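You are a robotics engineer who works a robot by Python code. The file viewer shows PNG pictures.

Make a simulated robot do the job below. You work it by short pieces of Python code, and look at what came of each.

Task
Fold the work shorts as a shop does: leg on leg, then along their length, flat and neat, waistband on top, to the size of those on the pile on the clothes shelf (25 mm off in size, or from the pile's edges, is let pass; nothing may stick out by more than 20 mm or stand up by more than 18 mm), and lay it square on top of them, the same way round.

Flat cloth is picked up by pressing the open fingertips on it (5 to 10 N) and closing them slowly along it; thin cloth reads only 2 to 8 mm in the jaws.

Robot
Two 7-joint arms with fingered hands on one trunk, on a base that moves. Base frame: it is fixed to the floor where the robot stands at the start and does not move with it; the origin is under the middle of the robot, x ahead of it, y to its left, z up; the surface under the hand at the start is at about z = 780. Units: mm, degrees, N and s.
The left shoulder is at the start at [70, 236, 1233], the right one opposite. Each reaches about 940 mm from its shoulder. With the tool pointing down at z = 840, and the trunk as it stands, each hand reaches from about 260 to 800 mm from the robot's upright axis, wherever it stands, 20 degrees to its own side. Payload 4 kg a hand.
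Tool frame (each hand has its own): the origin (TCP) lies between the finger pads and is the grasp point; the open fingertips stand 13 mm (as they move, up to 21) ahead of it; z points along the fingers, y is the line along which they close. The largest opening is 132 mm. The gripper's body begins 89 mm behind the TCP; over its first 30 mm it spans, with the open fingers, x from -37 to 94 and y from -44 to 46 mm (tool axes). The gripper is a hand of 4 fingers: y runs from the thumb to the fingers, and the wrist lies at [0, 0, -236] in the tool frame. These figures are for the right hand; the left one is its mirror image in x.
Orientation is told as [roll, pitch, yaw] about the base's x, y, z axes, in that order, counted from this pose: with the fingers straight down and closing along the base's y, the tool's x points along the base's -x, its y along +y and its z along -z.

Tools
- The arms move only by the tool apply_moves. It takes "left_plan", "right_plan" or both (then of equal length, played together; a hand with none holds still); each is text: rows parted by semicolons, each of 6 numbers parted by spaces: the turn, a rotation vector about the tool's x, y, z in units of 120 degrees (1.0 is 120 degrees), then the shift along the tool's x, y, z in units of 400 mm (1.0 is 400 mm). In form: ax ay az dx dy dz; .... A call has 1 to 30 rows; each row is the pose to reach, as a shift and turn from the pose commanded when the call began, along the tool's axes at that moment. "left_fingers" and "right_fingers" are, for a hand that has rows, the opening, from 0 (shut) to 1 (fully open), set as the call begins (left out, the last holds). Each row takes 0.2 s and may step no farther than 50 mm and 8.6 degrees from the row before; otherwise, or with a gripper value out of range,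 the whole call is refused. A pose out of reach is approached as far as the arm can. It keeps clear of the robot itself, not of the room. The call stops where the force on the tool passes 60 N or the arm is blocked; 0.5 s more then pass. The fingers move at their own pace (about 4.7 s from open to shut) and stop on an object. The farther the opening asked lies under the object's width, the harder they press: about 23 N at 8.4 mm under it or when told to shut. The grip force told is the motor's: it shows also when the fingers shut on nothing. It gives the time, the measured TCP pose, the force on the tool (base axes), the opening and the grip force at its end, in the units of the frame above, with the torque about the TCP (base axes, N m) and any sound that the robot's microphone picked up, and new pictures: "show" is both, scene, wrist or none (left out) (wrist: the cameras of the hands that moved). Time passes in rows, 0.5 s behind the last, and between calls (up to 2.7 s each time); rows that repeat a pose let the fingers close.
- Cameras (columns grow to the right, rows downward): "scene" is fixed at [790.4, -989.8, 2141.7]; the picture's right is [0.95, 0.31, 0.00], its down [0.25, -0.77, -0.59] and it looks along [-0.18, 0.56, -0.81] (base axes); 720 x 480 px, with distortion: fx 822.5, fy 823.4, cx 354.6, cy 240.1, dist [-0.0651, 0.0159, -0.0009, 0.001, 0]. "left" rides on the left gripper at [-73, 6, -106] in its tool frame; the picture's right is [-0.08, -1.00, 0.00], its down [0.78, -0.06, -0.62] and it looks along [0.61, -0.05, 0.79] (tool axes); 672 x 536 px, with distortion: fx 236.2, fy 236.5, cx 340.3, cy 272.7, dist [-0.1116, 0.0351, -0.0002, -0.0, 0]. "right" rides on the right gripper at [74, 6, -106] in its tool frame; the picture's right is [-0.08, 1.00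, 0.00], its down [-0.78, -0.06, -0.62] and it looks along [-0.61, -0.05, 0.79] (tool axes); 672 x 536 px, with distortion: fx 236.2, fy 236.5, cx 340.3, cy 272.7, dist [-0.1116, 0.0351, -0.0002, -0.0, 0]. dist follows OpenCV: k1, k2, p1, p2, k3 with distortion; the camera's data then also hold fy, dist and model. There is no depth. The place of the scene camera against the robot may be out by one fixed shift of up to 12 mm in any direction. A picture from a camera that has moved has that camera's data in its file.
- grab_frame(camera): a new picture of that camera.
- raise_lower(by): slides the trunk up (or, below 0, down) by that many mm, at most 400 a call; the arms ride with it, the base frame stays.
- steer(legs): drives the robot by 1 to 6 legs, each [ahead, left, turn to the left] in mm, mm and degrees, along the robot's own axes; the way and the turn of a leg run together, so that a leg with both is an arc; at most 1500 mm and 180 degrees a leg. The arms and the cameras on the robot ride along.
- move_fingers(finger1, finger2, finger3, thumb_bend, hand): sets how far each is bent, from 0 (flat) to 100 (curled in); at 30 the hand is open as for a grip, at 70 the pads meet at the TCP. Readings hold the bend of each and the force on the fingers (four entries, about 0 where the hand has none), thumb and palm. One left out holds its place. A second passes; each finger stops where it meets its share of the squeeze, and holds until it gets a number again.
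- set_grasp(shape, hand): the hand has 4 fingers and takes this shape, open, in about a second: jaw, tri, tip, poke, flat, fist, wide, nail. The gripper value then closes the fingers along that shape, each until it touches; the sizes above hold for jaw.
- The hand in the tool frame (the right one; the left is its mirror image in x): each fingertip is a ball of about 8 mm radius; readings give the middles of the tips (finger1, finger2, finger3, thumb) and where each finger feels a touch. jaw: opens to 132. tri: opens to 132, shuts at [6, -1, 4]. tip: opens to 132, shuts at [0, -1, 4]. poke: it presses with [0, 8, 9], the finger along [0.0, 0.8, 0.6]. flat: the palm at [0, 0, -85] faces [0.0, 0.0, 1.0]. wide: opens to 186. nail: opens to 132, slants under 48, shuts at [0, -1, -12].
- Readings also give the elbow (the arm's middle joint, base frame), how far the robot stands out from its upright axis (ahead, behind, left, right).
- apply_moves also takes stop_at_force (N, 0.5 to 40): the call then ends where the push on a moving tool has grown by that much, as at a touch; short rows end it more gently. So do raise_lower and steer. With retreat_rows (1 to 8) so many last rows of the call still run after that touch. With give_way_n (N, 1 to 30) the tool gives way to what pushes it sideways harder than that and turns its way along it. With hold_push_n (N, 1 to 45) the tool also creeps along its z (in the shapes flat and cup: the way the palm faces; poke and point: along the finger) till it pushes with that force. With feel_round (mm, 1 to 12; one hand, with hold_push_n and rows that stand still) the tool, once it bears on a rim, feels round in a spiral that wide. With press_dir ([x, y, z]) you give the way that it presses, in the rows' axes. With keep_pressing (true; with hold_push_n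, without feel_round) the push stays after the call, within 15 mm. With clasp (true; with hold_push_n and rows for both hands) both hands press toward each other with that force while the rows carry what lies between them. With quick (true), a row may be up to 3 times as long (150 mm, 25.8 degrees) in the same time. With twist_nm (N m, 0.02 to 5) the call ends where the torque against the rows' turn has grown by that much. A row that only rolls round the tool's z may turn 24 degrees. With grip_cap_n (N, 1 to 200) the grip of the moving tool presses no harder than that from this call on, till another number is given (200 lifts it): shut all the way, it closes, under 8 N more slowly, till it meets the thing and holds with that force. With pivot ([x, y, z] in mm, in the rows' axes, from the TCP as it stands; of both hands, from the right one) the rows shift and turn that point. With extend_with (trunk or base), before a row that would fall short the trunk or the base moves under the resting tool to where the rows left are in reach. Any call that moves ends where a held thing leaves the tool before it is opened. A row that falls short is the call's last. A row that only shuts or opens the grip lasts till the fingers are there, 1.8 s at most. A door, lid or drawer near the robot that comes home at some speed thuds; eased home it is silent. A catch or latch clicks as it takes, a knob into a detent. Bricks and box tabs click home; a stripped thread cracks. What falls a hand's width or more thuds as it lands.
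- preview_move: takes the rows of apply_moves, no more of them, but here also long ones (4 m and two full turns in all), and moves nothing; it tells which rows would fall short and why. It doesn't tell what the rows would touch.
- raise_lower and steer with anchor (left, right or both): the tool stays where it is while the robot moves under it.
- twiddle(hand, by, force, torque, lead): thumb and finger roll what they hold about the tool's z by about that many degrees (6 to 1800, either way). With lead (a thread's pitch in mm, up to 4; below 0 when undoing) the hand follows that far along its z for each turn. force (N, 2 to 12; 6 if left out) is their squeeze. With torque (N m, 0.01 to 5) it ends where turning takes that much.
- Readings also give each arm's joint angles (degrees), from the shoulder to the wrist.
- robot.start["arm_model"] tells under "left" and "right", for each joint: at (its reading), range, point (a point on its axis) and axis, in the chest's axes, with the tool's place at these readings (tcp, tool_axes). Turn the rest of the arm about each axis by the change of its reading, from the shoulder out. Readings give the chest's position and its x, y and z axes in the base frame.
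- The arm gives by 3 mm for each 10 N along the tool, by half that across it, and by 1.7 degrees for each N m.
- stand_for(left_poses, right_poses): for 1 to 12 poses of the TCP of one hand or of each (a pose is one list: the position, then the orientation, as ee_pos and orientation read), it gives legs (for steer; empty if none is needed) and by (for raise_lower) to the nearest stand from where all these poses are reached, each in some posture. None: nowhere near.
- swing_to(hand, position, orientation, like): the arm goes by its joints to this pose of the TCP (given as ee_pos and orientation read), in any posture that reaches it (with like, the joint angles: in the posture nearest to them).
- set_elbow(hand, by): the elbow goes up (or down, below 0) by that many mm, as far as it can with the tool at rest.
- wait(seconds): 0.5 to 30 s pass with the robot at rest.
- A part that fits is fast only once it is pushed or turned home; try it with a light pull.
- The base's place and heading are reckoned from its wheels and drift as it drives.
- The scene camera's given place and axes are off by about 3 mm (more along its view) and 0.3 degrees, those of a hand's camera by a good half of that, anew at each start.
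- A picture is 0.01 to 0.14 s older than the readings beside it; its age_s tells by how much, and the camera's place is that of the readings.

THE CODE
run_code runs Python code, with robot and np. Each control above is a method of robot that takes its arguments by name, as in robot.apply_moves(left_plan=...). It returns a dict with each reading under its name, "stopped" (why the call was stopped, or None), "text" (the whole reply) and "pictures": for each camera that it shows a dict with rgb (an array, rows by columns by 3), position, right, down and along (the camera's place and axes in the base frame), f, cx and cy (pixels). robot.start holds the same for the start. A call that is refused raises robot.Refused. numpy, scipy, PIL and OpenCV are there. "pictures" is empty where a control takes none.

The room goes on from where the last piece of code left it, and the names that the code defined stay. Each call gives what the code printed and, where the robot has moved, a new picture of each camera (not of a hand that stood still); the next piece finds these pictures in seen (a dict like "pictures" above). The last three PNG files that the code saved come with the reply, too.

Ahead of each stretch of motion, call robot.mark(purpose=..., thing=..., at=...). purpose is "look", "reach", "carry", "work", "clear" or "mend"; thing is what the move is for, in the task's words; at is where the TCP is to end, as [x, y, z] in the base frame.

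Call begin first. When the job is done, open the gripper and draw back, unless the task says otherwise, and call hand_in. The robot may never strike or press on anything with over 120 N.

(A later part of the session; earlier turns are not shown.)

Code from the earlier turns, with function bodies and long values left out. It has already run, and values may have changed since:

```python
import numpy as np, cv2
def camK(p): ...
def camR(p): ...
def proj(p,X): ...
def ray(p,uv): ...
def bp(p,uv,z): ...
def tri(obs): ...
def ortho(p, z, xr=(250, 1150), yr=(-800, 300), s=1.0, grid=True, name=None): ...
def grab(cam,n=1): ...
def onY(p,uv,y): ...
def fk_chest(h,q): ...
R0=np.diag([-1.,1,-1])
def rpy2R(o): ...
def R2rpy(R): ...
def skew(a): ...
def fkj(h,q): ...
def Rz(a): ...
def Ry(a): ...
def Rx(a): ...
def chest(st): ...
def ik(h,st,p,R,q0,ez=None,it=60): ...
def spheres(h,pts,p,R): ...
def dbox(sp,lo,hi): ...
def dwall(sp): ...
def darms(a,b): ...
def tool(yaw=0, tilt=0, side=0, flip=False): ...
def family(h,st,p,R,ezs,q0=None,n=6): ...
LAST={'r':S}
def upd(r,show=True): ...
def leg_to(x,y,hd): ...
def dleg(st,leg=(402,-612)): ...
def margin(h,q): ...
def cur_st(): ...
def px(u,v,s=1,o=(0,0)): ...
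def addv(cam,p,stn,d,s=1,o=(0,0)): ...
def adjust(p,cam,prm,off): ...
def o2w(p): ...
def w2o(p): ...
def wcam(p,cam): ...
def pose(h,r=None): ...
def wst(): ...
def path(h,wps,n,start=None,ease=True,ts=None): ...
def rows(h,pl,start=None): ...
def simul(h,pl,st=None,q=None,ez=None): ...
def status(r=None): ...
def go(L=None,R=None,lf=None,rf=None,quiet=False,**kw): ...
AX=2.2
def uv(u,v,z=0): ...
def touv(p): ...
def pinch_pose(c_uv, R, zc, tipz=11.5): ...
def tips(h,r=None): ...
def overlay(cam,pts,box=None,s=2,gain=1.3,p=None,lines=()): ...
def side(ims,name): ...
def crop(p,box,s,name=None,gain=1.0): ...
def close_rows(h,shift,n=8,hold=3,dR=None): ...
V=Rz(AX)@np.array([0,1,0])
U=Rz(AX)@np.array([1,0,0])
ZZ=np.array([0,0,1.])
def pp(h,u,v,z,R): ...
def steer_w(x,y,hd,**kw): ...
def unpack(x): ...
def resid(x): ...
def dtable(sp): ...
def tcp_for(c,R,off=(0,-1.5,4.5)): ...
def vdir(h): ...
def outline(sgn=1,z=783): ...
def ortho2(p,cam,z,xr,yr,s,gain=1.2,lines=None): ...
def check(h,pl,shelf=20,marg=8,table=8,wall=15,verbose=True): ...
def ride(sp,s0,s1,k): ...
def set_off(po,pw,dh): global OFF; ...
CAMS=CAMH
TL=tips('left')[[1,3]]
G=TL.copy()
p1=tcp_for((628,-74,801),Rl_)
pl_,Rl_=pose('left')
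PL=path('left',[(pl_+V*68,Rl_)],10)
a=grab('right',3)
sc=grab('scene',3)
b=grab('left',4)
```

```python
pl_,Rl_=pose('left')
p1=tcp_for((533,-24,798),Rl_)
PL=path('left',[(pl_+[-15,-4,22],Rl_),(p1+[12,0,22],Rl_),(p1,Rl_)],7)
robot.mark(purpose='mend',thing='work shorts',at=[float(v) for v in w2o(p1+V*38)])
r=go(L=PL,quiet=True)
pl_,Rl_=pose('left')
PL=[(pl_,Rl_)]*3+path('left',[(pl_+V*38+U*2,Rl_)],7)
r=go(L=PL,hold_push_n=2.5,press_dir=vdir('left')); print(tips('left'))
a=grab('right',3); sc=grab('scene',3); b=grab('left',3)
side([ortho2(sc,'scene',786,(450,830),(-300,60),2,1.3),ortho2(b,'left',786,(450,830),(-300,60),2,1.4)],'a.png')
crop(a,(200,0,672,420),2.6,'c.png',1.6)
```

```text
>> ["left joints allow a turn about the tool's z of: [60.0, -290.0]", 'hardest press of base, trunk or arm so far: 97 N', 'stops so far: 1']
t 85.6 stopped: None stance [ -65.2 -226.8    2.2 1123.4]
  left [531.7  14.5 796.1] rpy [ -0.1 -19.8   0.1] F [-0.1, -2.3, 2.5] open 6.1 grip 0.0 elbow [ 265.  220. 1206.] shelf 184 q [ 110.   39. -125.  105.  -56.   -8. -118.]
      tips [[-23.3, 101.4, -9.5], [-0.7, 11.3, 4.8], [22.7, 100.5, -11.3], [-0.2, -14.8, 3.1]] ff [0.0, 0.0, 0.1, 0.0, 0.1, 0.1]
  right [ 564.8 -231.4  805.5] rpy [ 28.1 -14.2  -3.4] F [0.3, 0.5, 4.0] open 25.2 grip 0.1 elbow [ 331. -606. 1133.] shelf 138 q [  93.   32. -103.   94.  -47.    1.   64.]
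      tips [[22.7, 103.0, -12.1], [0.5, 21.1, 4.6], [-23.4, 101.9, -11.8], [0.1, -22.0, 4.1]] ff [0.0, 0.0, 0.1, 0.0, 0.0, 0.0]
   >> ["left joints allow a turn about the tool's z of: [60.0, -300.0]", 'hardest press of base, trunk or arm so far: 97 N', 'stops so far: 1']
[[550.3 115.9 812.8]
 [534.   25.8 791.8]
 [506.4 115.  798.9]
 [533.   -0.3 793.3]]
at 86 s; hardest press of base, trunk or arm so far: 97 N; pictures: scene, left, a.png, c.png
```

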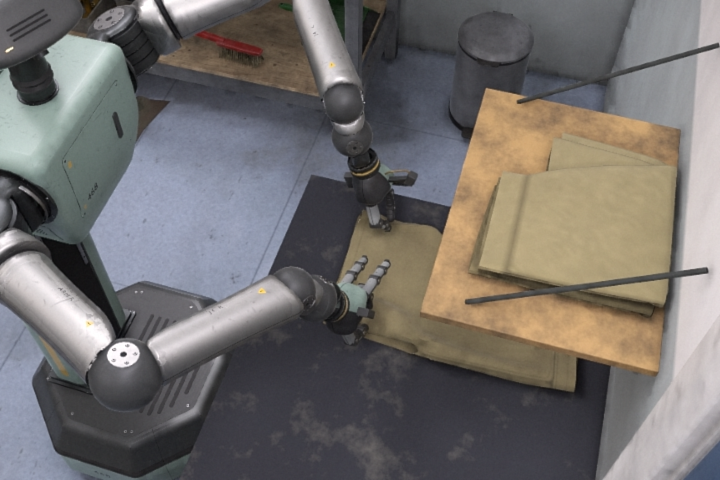

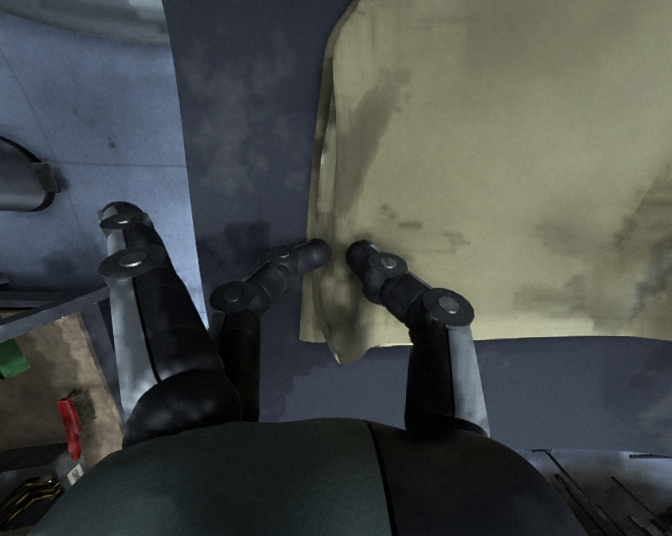

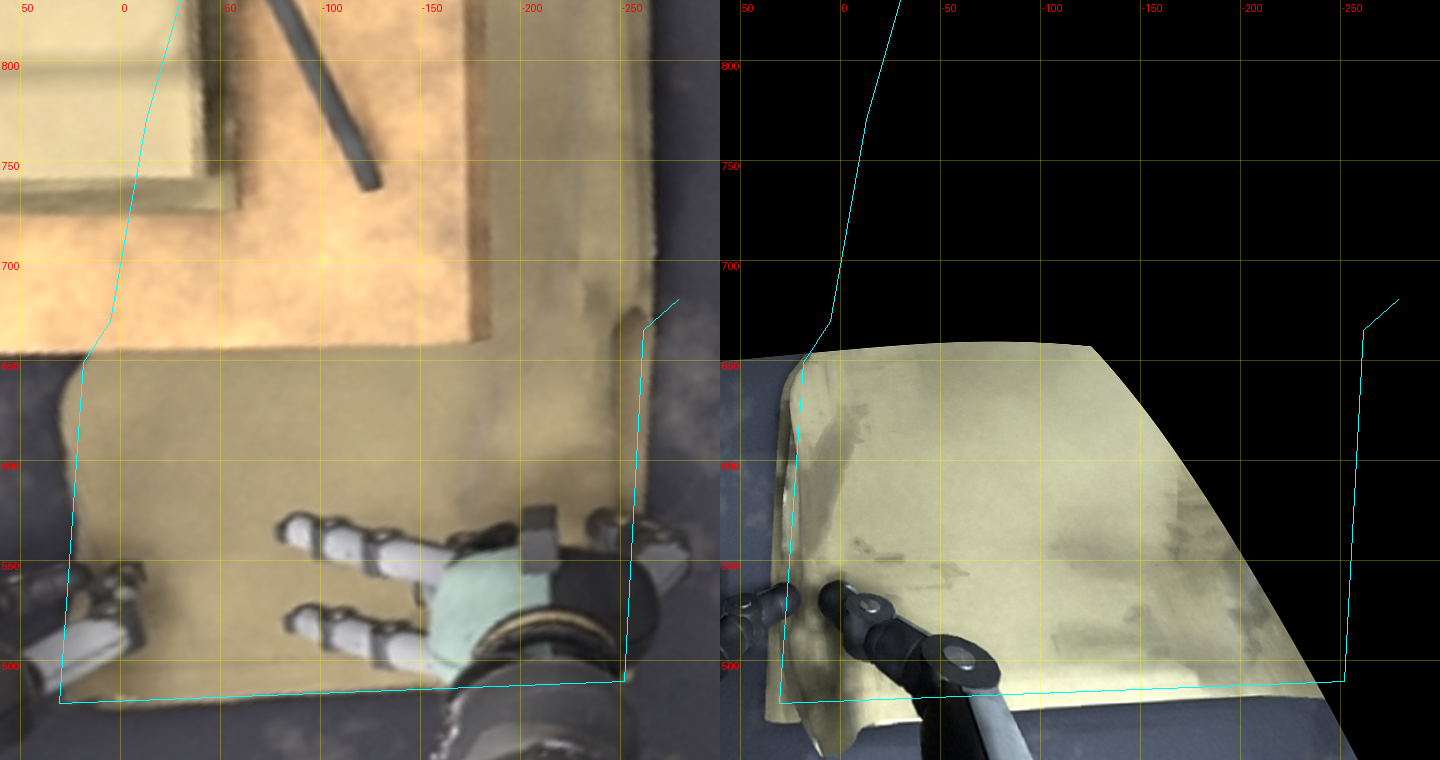

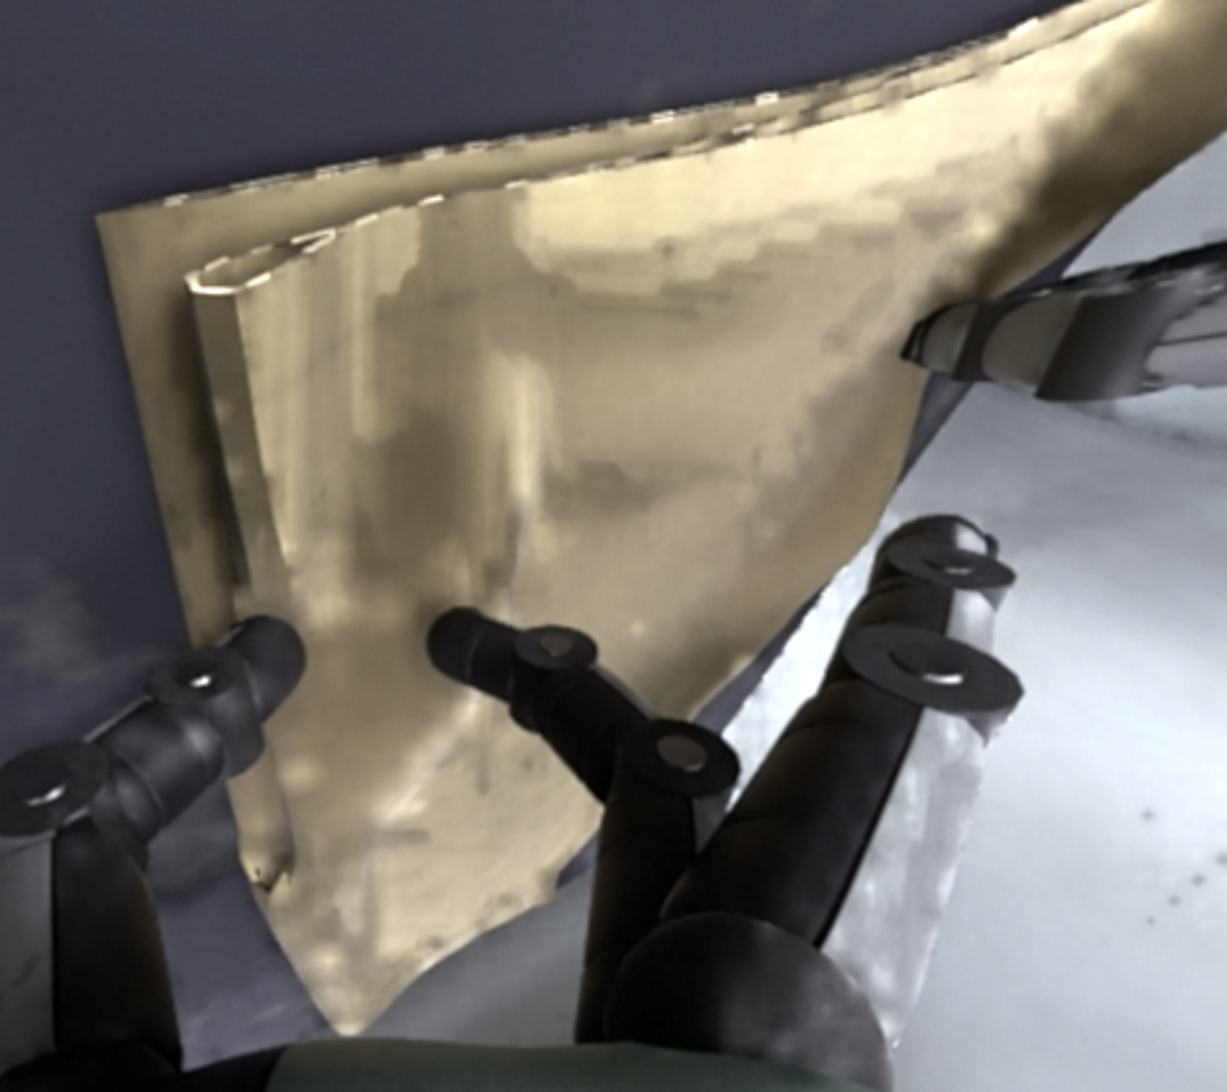

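```python
pl_,Rl_=pose('left'); pr_,Rr_=pose('right')
PL=path('left',[(pl_+V*6+ZZ*8,Rl_),(pl_+V*6+ZZ*60-U*12,tool(12,14))],4); PR=path('right',[(pr_+ZZ*60-U*15,tool(14,12,18))],4)
def hem_R(tl,sd=0): return Rz(AX)@Rx(sd)@Ry(-tl)@Rz(90)@R0   # fingers on the robot's side; tl>0: tips point ahead (finger side lower)
Rh=hem_R(6); print(Rh)
pHL=uv(22,272,845); pHR=uv(22,78,845)
PL2=path('left',[(pHL,Rh)],15,start=PL[-1]); PR2=path('right',[(pHR,Rh)],15,start=PR[-1])
ex=lambda p:[(p-ZZ*45,Rh),(p-ZZ*30-U*90,Rh),(p-ZZ*30-U*190,Rh)]
ok1,o=check('right',PR+PR2+ex(pHR)); ok2,ol=check('left',PL+PL2+ex(pHL)); print(ok1,ok2,'arms',[round(darms(x['sp'],y['sp'])) for x,y in zip(o,ol)])
```

```text
[[ 0.  -1.   0.1]
 [-1.  -0.   0. ]
 [-0.  -0.1 -1. ]]
right err 0 shelf 101 wall 411 table 44 end q [ 115.    7. -114.  123.  -62.    5.   23.] elbow [ 336. -462. 1259.]
   joint margin 21 elbow z [1144, 1190, 1200, 1216, 1233, 1247, 1256, 1259]
left err 0 shelf 139 wall 425 table 44 end q [ 107.   46. -109.  138.  -77.   -3.    1.] elbow [ 242.  250. 1190.]
   joint margin 6 elbow z [1212, 1238, 1234, 1227, 1219, 1210, 1204, 1190]
True False arms [203, 199, 195, 191, 188, 184, 179, 174, 168, 155, 142, 123, 104, 86, 70, 58, 48, 42, 38, 38, 38, 38]
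at 86 s; hardest press of base, trunk or arm so far: 97 N; pictures: none, as the robot has not moved
```

```python
pHL=uv(22,278,842); pHR=uv(22,74,842)
robot.mark(purpose='clear',thing='work shorts',at=[float(v) for v in w2o(PL[-1][0])])
r=go(PL,PR,quiet=True)
robot.mark(purpose='reach',thing='work shorts',at=[float(v) for v in w2o(pHR)])
robot.set_grasp(shape='jaw',hand='left'); LAST['r']=robot.set_grasp(shape='jaw',hand='right'); status()
PL2=path('left',[(pHL,Rh)],15); PR2=path('right',[(pHR,Rh)],15)
ok1,o=check('right',PR2); ok2,ol=check('left',PL2); assert ok1 and ok2
r=go(PL2,PR2,lf=56/132,rf=56/132)
```

```text
>> ["left joints allow a turn about the tool's z of: [70.0, -280.0]", "right joints allow a turn about the tool's z of: [120.0, -250.0]", 'hardest press of base, trunk or arm so far: 97 N', 'stops so far: 1']
t 88.8 stopped: None stance [ -65.2 -226.7    2.2 1123.4]
  left [519.7  21.8 854.6] rpy [  0.1 -14.3  11.8] F [-0.1, -0.1, -0.1] open 131.0 grip 0.0 elbow [ 261.  211. 1237.] shelf 140 q [ 116.   37. -120.  104.  -68.    2. -106.]
      tips [[-23.5, 73.3, 5.6], [-0.1, 73.8, 4.2], [23.3, 74.3, 5.4], [0.1, -75.8, 3.3]] ff [0.0, 0.0, 0.0, 0.0, 0.0, 0.1]
  right [ 549.6 -230.9  863.8] rpy [ 18.6 -11.3   9.9] F [-0.1, 0.8, -0.1] open 132.1 grip 0.1 elbow [ 339. -571. 1187.] shelf 108 q [ 102.   26. -103.   90.  -60.   12.   58.]
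      tips [[23.0, 74.8, 5.0], [0.3, 71.9, 5.7], [-22.4, 76.0, 4.6], [0.2, -72.0, 5.1]] ff [0.1, 0.0, 0.0, 0.0, 0.1, 0.0]
right err 0 shelf 101 wall 413 table 86 end q [ 114.    4. -121.   86.  -61.   20.   -8.] elbow [ 338. -446. 1252.]
   joint margin 22 elbow z [1189, 1201, 1218, 1234, 1246]
left err 0 shelf 142 wall 429 table 86 end q [ 107.   35. -110.   97.  -75.    7.  -29.] elbow [ 280.  198. 1202.]
   joint margin 9 elbow z [1234, 1229, 1222, 1213, 1205]
t 93.0 stopped: None stance [ -65.2 -226.7    2.2 1122. ]
  left [502.1  -8.5 842.4] rpy [-6.   0.1 92.2] F [0.1, 0.0, -0.1] open 56.1 grip 0.0 elbow [ 278.  195. 1219.] shelf 152 q [ 111.   34. -115.   99.  -72.   10.  -26.]
      tips [[-22.6, 36.5, 4.5], [0.5, 35.7, 5.2], [22.3, 35.8, 5.0], [0.0, -37.8, 3.8]] ff [0.0, 0.0, 0.0, 0.1, 0.0, 0.0]
  right [ 509.5 -212.2  842.2] rpy [-6.   0.5 92.1] F [0.1, -0.3, 0.0] open 56.1 grip 0.1 elbow [ 338. -448. 1256.] shelf 144 q [ 115.    4. -121.   88.  -61.   20.   -7.]
      tips [[22.6, 35.7, 5.2], [-0.6, 34.4, 5.8], [-23.4, 36.4, 5.1], [-0.3, -37.7, 4.1]] ff [0.1, 0.0, 0.0, 0.0, 0.0, 0.1]
   >> ["left joints allow a turn about the tool's z of: [150.0, -200.0]", "right joints allow a turn about the tool's z of: [190.0, -180.0]", 'hardest press of base, trunk or arm so far: 97 N', 'stops so far: 1']
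at 93 s; hardest press of base, trunk or arm so far: 97 N; pictures: scene, right, left
```

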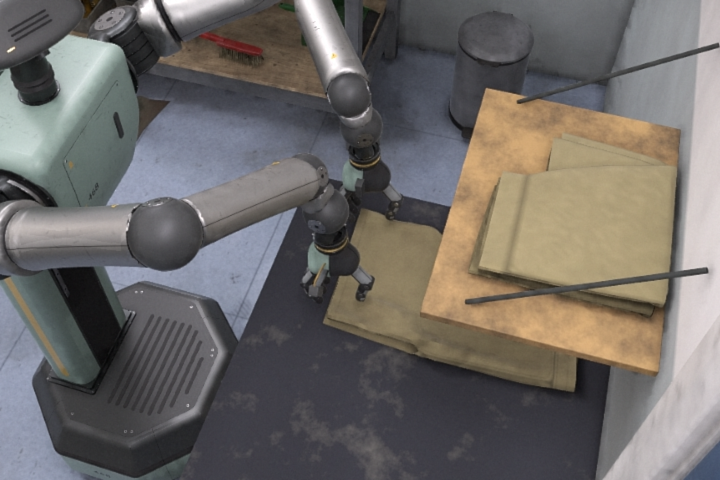

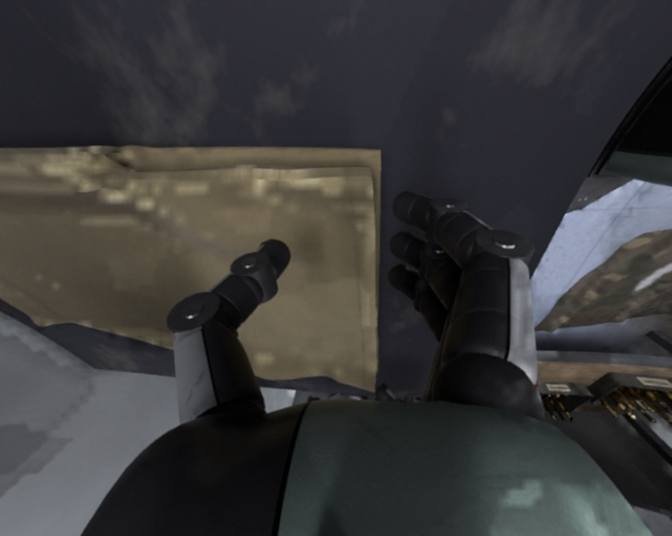

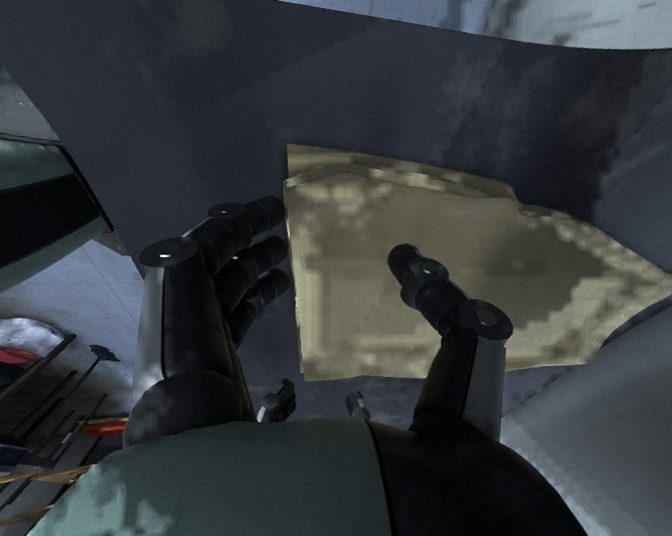

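```python
a=grab('right',3); sc=grab('scene',3); b=grab('left',3)
ln=[outline()]+[[t+[-3,0,0],t+[3,0,0]] for h in ('left','right') for t in tips(h)]
side([ortho2(sc,'scene',783,(440,1000),(-310,60),1.4,1.3,ln),ortho2(b,'left',783,(440,1000),(-310,60),1.4,1.4,ln),ortho2(a,'right',783,(440,1000),(-310,60),1.4,1.5,ln)],'a.png')
crop(b,(260,120,672,400),3.4,'b.png',1.5)
for h in ('left','right'): print(h,[touv(t) for t in tips(h)])
print('left cam hem',[touv(p) for p in bp(wcam(b,'left'),[(288,144),(286,215),(303,379)],781)])
print('right cam hem',[touv(p) for p in bp(wcam(a,'right'),[(381,150),(380,230),(376,392)],781)])
```

```text
left [array([-13.6, 299.7, 834.1]), array([-12.7, 276.6, 833.5]), array([-12.8, 254.8, 833.7]), array([ 60.3, 277.1, 842.6])]
right [array([-13.1,  50.7, 833.5]), array([-11.7,  73.9, 832.8]), array([-13.8,  96.7, 833.1]), array([ 59.8,  73.5, 842.1])]
left cam hem [array([ -8.9, 321.2, 781. ]), array([-12.6, 271.7, 781. ]), array([ -6. ,  22.9, 781. ])]
right cam hem [array([ -1.4,  32.9, 781. ]), array([ -1.3,  91.4, 781. ]), array([ -2.3, 364.3, 781. ])]
at 93 s; hardest press of base, trunk or arm so far: 97 N; pictures: a.png, b.png
```

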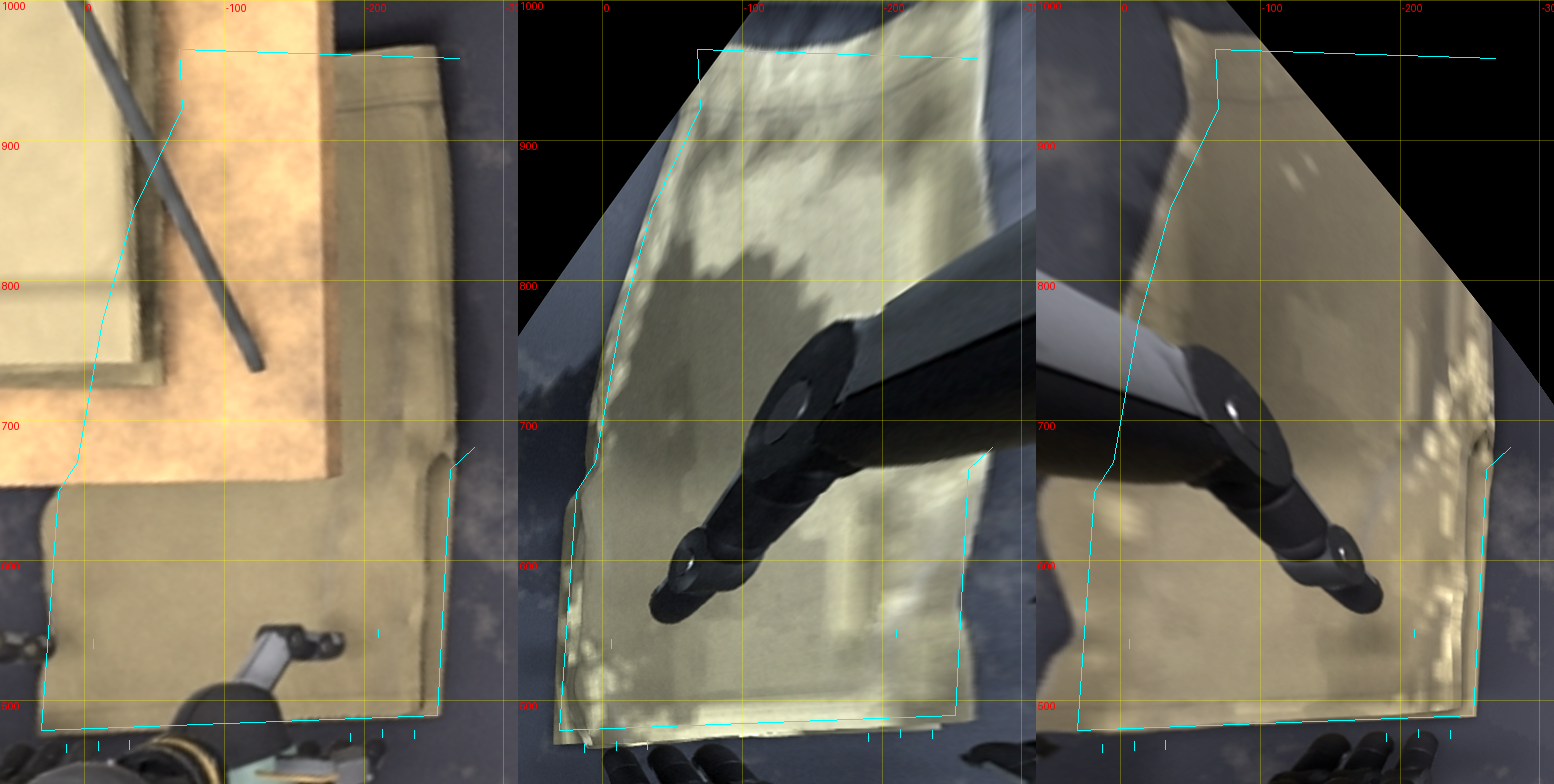

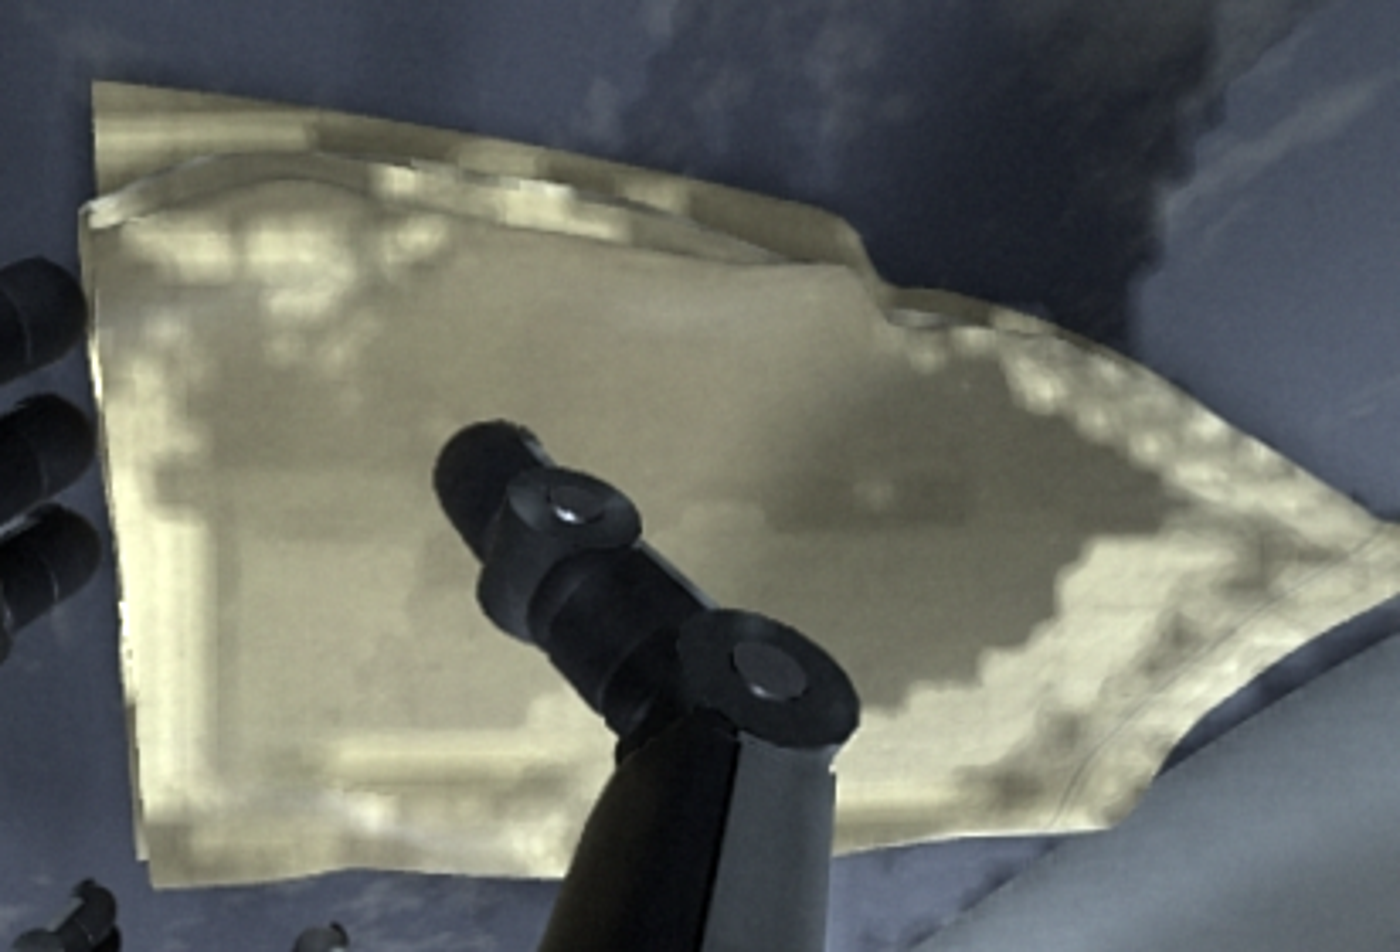

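```python
pl_,Rl_=pose('left'); pr_,Rr_=pose('right')
PL=path('left',[(pl_-U*11-V*3-ZZ*42,Rh)],4); PR=path('right',[(pr_+V*1-ZZ*41,Rh)],4)
PL+=[PL[-1]]*3; PR+=[PR[-1]]*3
robot.mark(purpose='reach',thing='work shorts',at=[float(v) for v in w2o(PR[-1][0]-ZZ*6)])
r=go(PL[:4],PR[:4],quiet=True)
r=go([pose('left')]*5,[pose('right')]*5,hold_push_n=6,press_dir=vdir('right'))
for h in ('left','right'): print(h,[touv(t) for t in tips(h)],r[h+'_moment'],r.get(h+'_touch'))
```

```text
>> ["left joints allow a turn about the tool's z of: [150.0, -200.0]", "right joints allow a turn about the tool's z of: [190.0, -180.0]", 'hardest press of base, trunk or arm so far: 97 N', 'stops so far: 1']
t 95.9 stopped: None stance [ -65.2 -226.7    2.2 1121.9]
  left [490.3 -11.9 795.2] rpy [-5.8  0.  92.1] F [0.3, 0.4, 6.9] open 56.1 grip 0.0 elbow [ 285.  195. 1197.] shelf 169 q [ 107.   34. -117.  100.  -68.    5.  -25.]
      tips [[-23.4, 34.9, 5.1], [0.1, 35.3, 4.9], [22.3, 35.8, 5.0], [0.0, -37.8, 3.8]] ff [5.0, 1.5, 0.5, 0.0, 0.0, 0.0]
  right [ 510.2 -210.9  797.9] rpy [-6.2 -0.1 92.6] F [0.5, -0.8, 5.4] open 56.3 grip 0.1 elbow [ 347. -444. 1227.] shelf 152 q [ 110.    4. -123.   86.  -59.   16.   -8.]
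      tips [[22.6, 35.7, 5.2], [-0.2, 34.6, 5.0], [-23.5, 35.2, 5.1], [-0.3, -37.7, 4.1]] ff [2.4, 1.2, 1.6, 0.0, 0.0, 0.0]
   >> ["left joints allow a turn about the tool's z of: [150.0, -200.0]", "right joints allow a turn about the tool's z of: [190.0, -180.0]", 'hardest press of base, trunk or arm so far: 97 N', 'stops so far: 1']
left [array([-23.8, 297.7, 786.6]), array([-24.3, 274.2, 786.8]), array([-24.8, 252. , 786.6]), array([ 48.4, 274.2, 795.2])] [0.15, 0.2, -0.02] [[-24.6, 35.0, 14.1], [-2.8, 36.4, 15.2], [18.7, 35.5, 13.9], None]
right [array([-12.2,  51.8, 788.8]), array([-11.3,  74.6, 789.2]), array([-12. ,  97.9, 789.1]), array([ 60.5,  75.2, 797.9])] [-0.04, 0.2, -0.01] [[24.1, 35.5, 14.7], [1.5, 36.1, 14.2], [-22.1, 35.5, 13.7], None]
at 96 s; hardest press of base, trunk or arm so far: 97 N; pictures: scene, right, left
```

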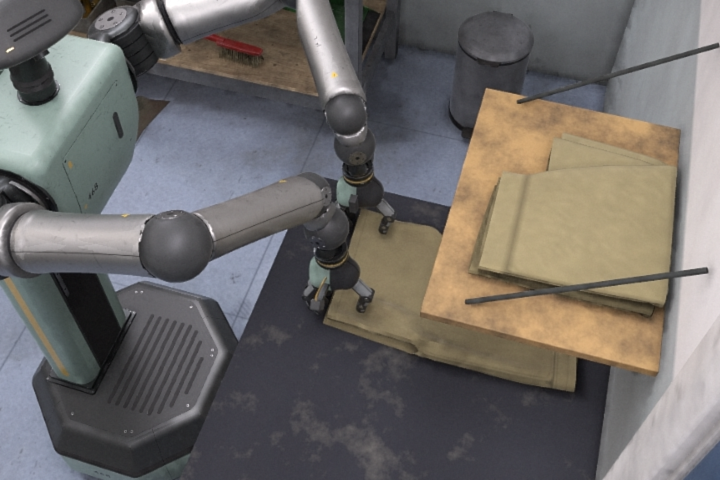

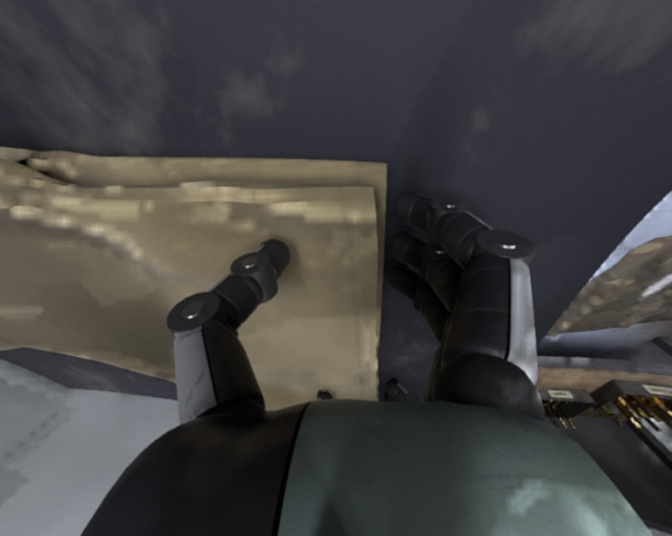

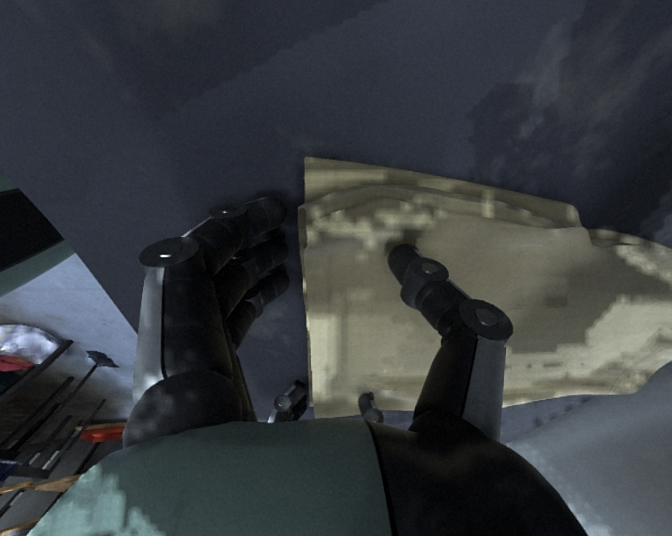

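```python
def scoop_rows(h,o0,o1,n,dz=3.5):
    T=tips(h); zf=T[:3,2].mean(); th=T[3]; out=[]
    for i in range(n):
        o=max(o1,o0-28*0.2*(i+1)); yf=o/2+7.5; yt=-(o/2+9.5); d=yf-yt
        R=hem_R(np.degrees(np.arcsin(dz/d)))
        p=th-R@np.array([0,yt,4.]); p[2]=zf-(R@np.array([0,yf,5.]))[2]
        out.append((p,R))
    return out
PL=scoop_rows('left',56,6,11); PR=scoop_rows('right',56,6,11)
print([touv(p).round(1).tolist() for p,R in PR])
robot.mark(purpose='work',thing='work shorts',at=[float(v) for v in w2o(PR[-1][0])])
r=go(PL,PR,lf=0,rf=0,hold_push_n=7,press_dir=vdir('right'))
a=grab('right',2); b=grab('left',2)
side([crop(a,(220,120,470,370),3.1,gain=1.8),crop(b,(220,120,470,370),3.1,gain=1.6)],'a.png')
```

```text
[[25.7, 75.2, 795.7], [28.4, 75.2, 795.7], [31.2, 75.2, 795.7], [34.0, 75.2, 795.7], [36.8, 75.2, 795.7], [39.5, 75.2, 795.7], [42.3, 75.2, 795.7], [45.0, 75.2, 795.6], [47.6, 75.2, 795.6], [47.6, 75.2, 795.6], [47.6, 75.2, 795.6]]
t 98.6 stopped: None stance [ -65.1 -226.7    2.2 1121.8]
  left [513.7 -11.5 797.3] rpy [-8.2 -0.3 92.5] F [-3.1, 0.3, 6.9] open 11.8 grip 12.6 elbow [ 290.  188. 1196.] shelf 155 q [ 107.   33. -117.   97.  -67.    4.  -26.]
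      tips [[-23.6, 44.5, 4.9], [-0.1, 11.3, 7.1], [23.1, 6.0, 7.2], [0.2, -13.5, 4.6]] ff [4.1, 0.0, 0.1, 0.0, 0.0, 0.1]
  right [ 533.5 -209.3  799.9] rpy [-8.4  0.  91.9] F [-2.5, 0.0, 6.8] open 7.8 grip 0.0 elbow [ 349. -437. 1223.] shelf 137 q [ 110.    3. -124.   82.  -58.   15.   -9.]
      tips [[23.1, 37.0, 4.8], [-0.3, 10.3, 7.1], [-22.9, 7.3, 6.0], [0.8, -11.2, 4.8]] ff [4.4, 0.0, 0.1, 0.0, 0.1, 0.0]
   >> ["left joints allow a turn about the tool's z of: [150.0, -200.0]", "right joints allow a turn about the tool's z of: [190.0, -180.0]", 'hardest press of base, trunk or arm so far: 97 N', 'stops so far: 1']
at 99 s; hardest press of base, trunk or arm so far: 97 N; pictures: scene, right, left, a.png
```

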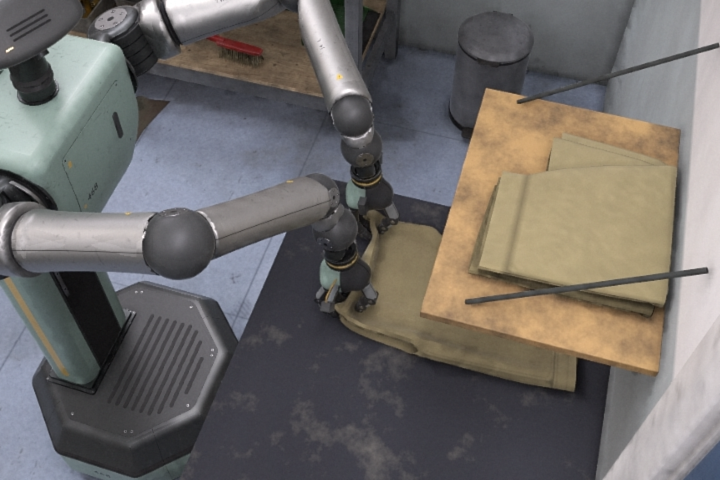

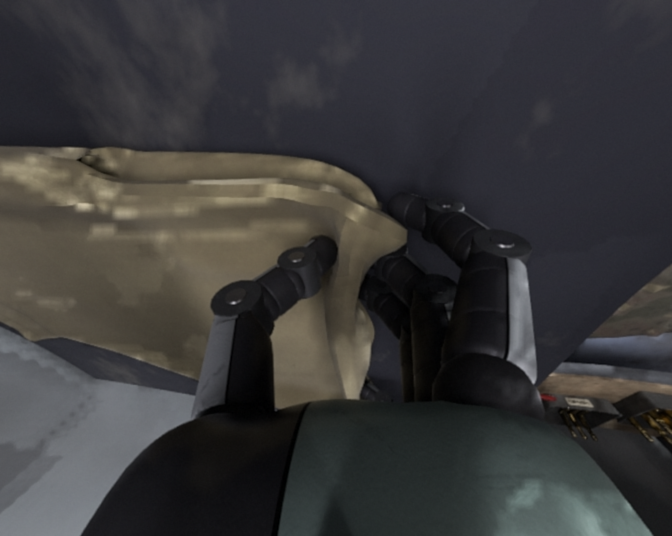

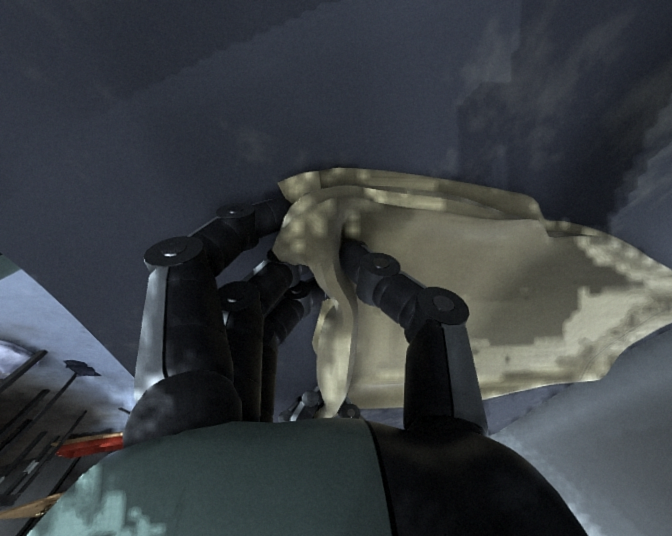

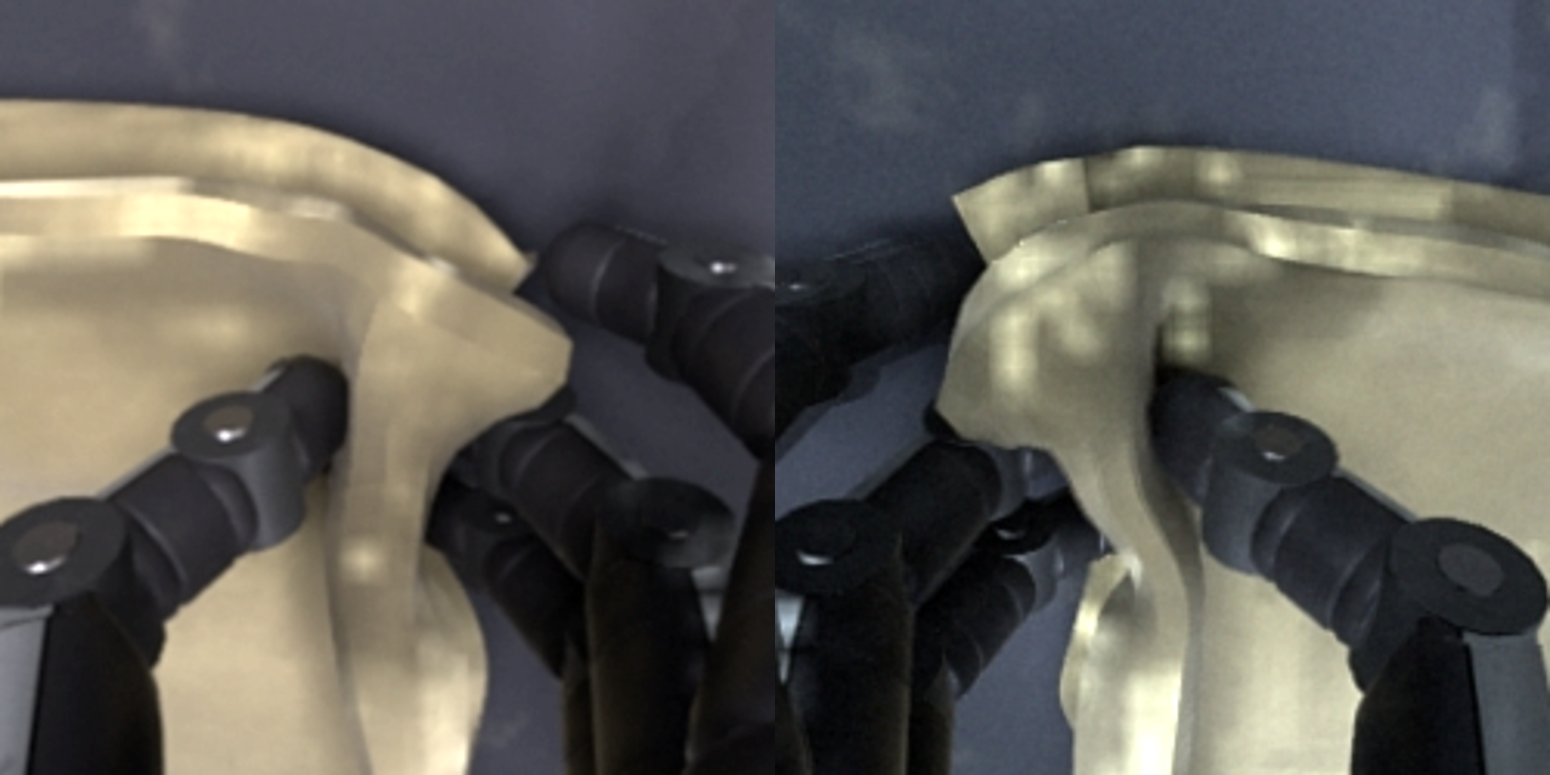

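```python
pl_,Rl_=pose('left'); pr_,Rr_=pose('right')
PL=[(pl_+ZZ*1,Rl_)]*3+path('left',[(pl_+ZZ*32-U*8,hem_R(12))],5); PR=[(pr_+ZZ*1,Rr_)]*3+path('right',[(pr_+ZZ*32-U*8,hem_R(12))],5)
robot.mark(purpose='work',thing='work shorts',at=[float(v) for v in w2o(PR[-1][0])])
r=go(PL,PR)
a=grab('right',2); b=grab('left',2); sc=grab('scene',2)
side([crop(a,(200,100,500,400),2.6,gain=1.8),crop(b,(200,100,500,400),2.6,gain=1.6)],'a.png')
crop(sc,(290,170,470,370),5,'b.png',1.4)
```

```text
t 101.4 stopped: None stance [ -65.2 -226.7    2.2 1121.6]
  left [507.6 -13.  825.8] rpy [-12.6   0.3  91.8] F [0.8, -3.5, -0.7] open 3.1 grip 22.8 elbow [ 274.  206. 1210.] shelf 175 q [ 110.   36. -116.  104.  -68.    0.  -23.]
      tips [[-23.3, 25.9, 2.7], [0.0, 11.7, 7.4], [22.9, 4.7, 5.7], [0.0, -6.7, 2.7]] ff [0.1, 0.1, 0.1, 0.0, 0.1, 0.0]
  right [ 526.7 -207.9  828.4] rpy [-12.2  -0.2  92.7] F [1.1, 3.1, -0.6] open 2.9 grip 22.9 elbow [ 341. -451. 1246.] shelf 154 q [ 114.    5. -122.   90.  -59.   11.   -6.]
      tips [[23.3, 22.5, 2.9], [0.3, 11.2, 7.9], [-23.2, 3.7, 6.0], [0.0, -7.4, 3.5]] ff [0.1, 0.0, 0.0, 0.1, 0.0, 0.0]
   >> ["left joints allow a turn about the tool's z of: [160.0, -200.0]", "right joints allow a turn about the tool's z of: [190.0, -180.0]", 'hardest press of base, trunk or arm so far: 97 N', 'stops so far: 1']
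at 101 s; hardest press of base, trunk or arm so far: 97 N; pictures: scene, right, left, a.png, b.png
```

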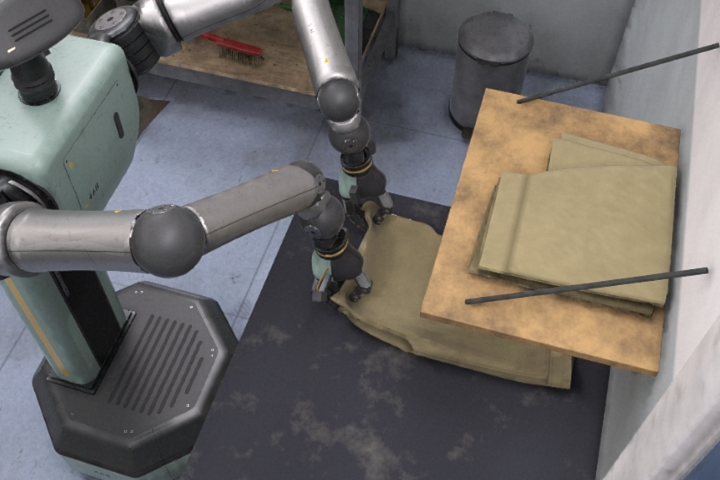

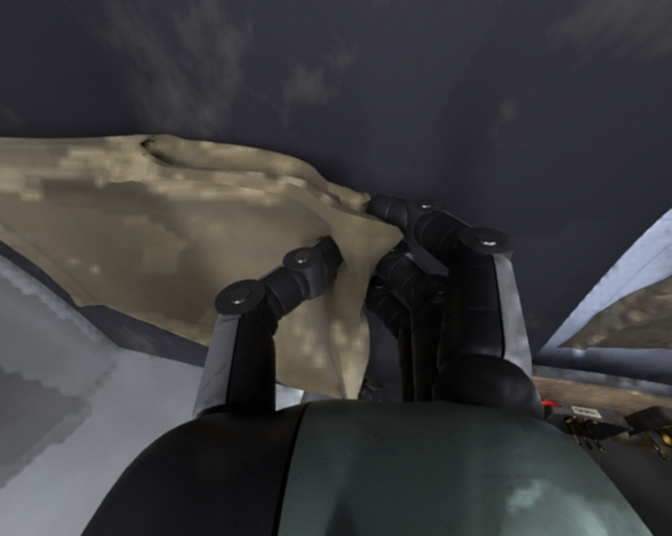

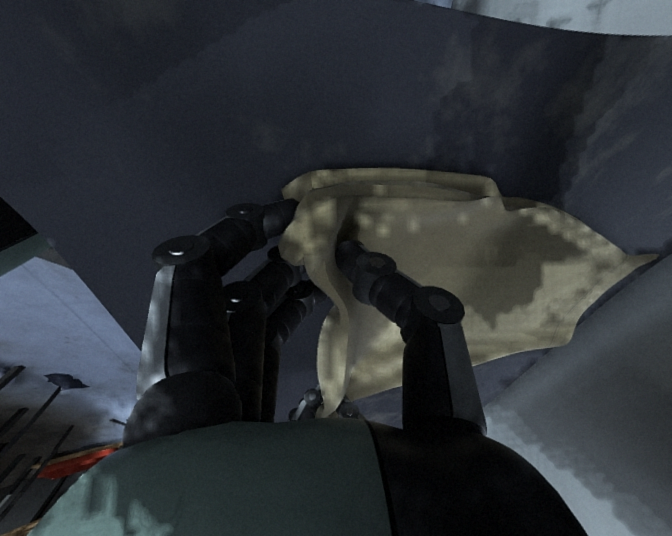

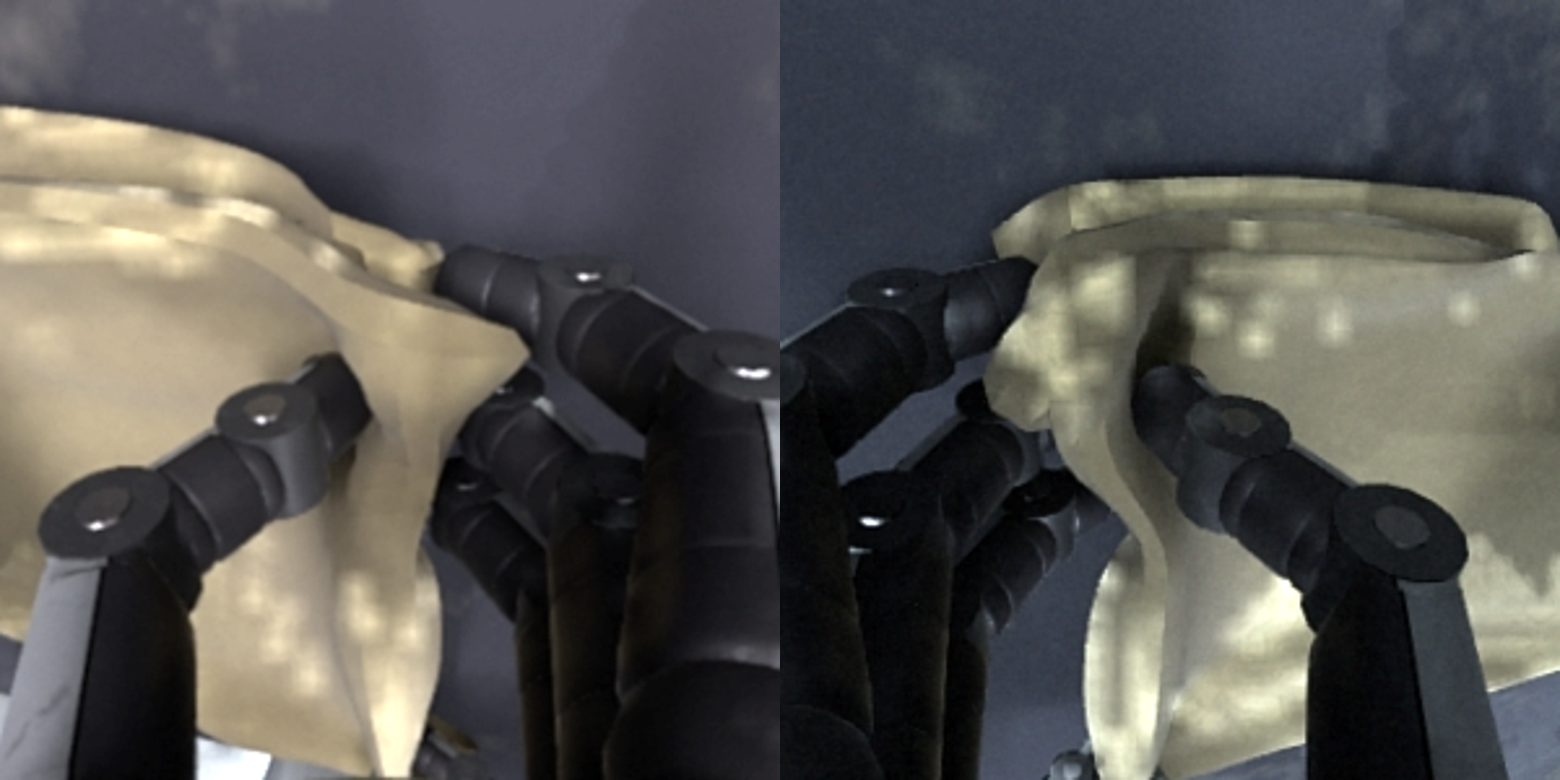

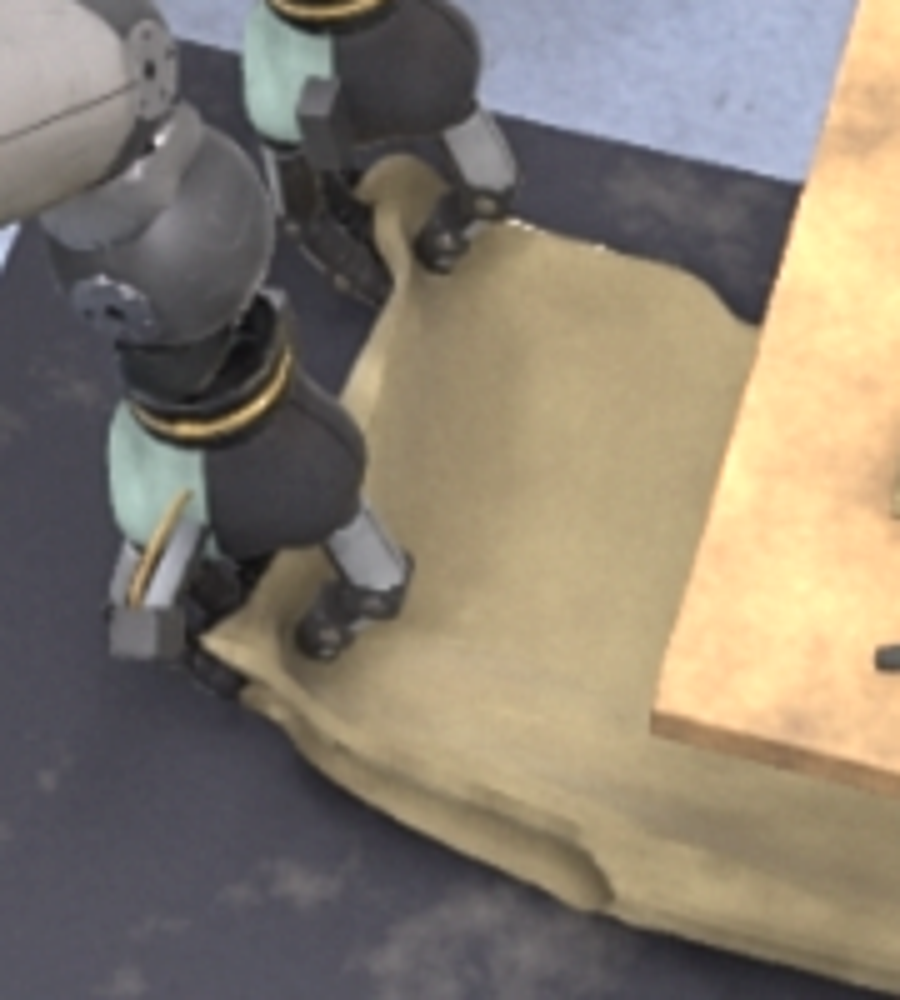

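```python
s=wst(); t=np.array([s[0],s[1],0])-U*175
pl_,Rl_=pose('left'); pr_,Rr_=pose('right')
robot.mark(purpose='work',thing='work shorts',at=[float(v) for v in w2o(pr_-U*355)])
r=steer_w(t[0],t[1],s[2])
print(touv(pose('left')[0]),touv(pose('right')[0]))
```

```text
t 103.3 stopped: None stance [-239.6 -232.2    2.  1121.9]
  left [329.4 -18.  826.7] rpy [-12.7   0.5  92.2] F [0.3, -3.6, -0.6] open 3.1 grip 22.5 elbow [  96.  200. 1209.] shelf 345 q [ 110.   37. -116.  105.  -68.    0.  -23.]
      tips [[-23.3, 25.9, 2.7], [0.0, 11.7, 7.4], [22.9, 4.7, 5.7], [0.0, -6.7, 2.7]] ff [0.1, 0.1, 0.1, 0.1, 0.0, 0.0]
  right [ 348.9 -213.2  829.1] rpy [-12.2  -0.2  92.8] F [0.0, 3.2, -0.2] open 3.1 grip 22.8 elbow [ 164. -457. 1246.] shelf 325 q [ 114.    5. -122.   90.  -59.   11.   -6.]
      tips [[23.3, 21.0, 2.9], [0.3, 11.2, 7.9], [-23.2, 3.7, 6.0], [0.0, -7.4, 3.5]] ff [0.1, 0.0, 0.0, 0.1, 0.1, 0.0]
[-150.6  274.3  826.7] [-138.7   78.5  829.1]
at 103 s; hardest press of base, trunk or arm so far: 97 N; pictures: scene, right, left
```

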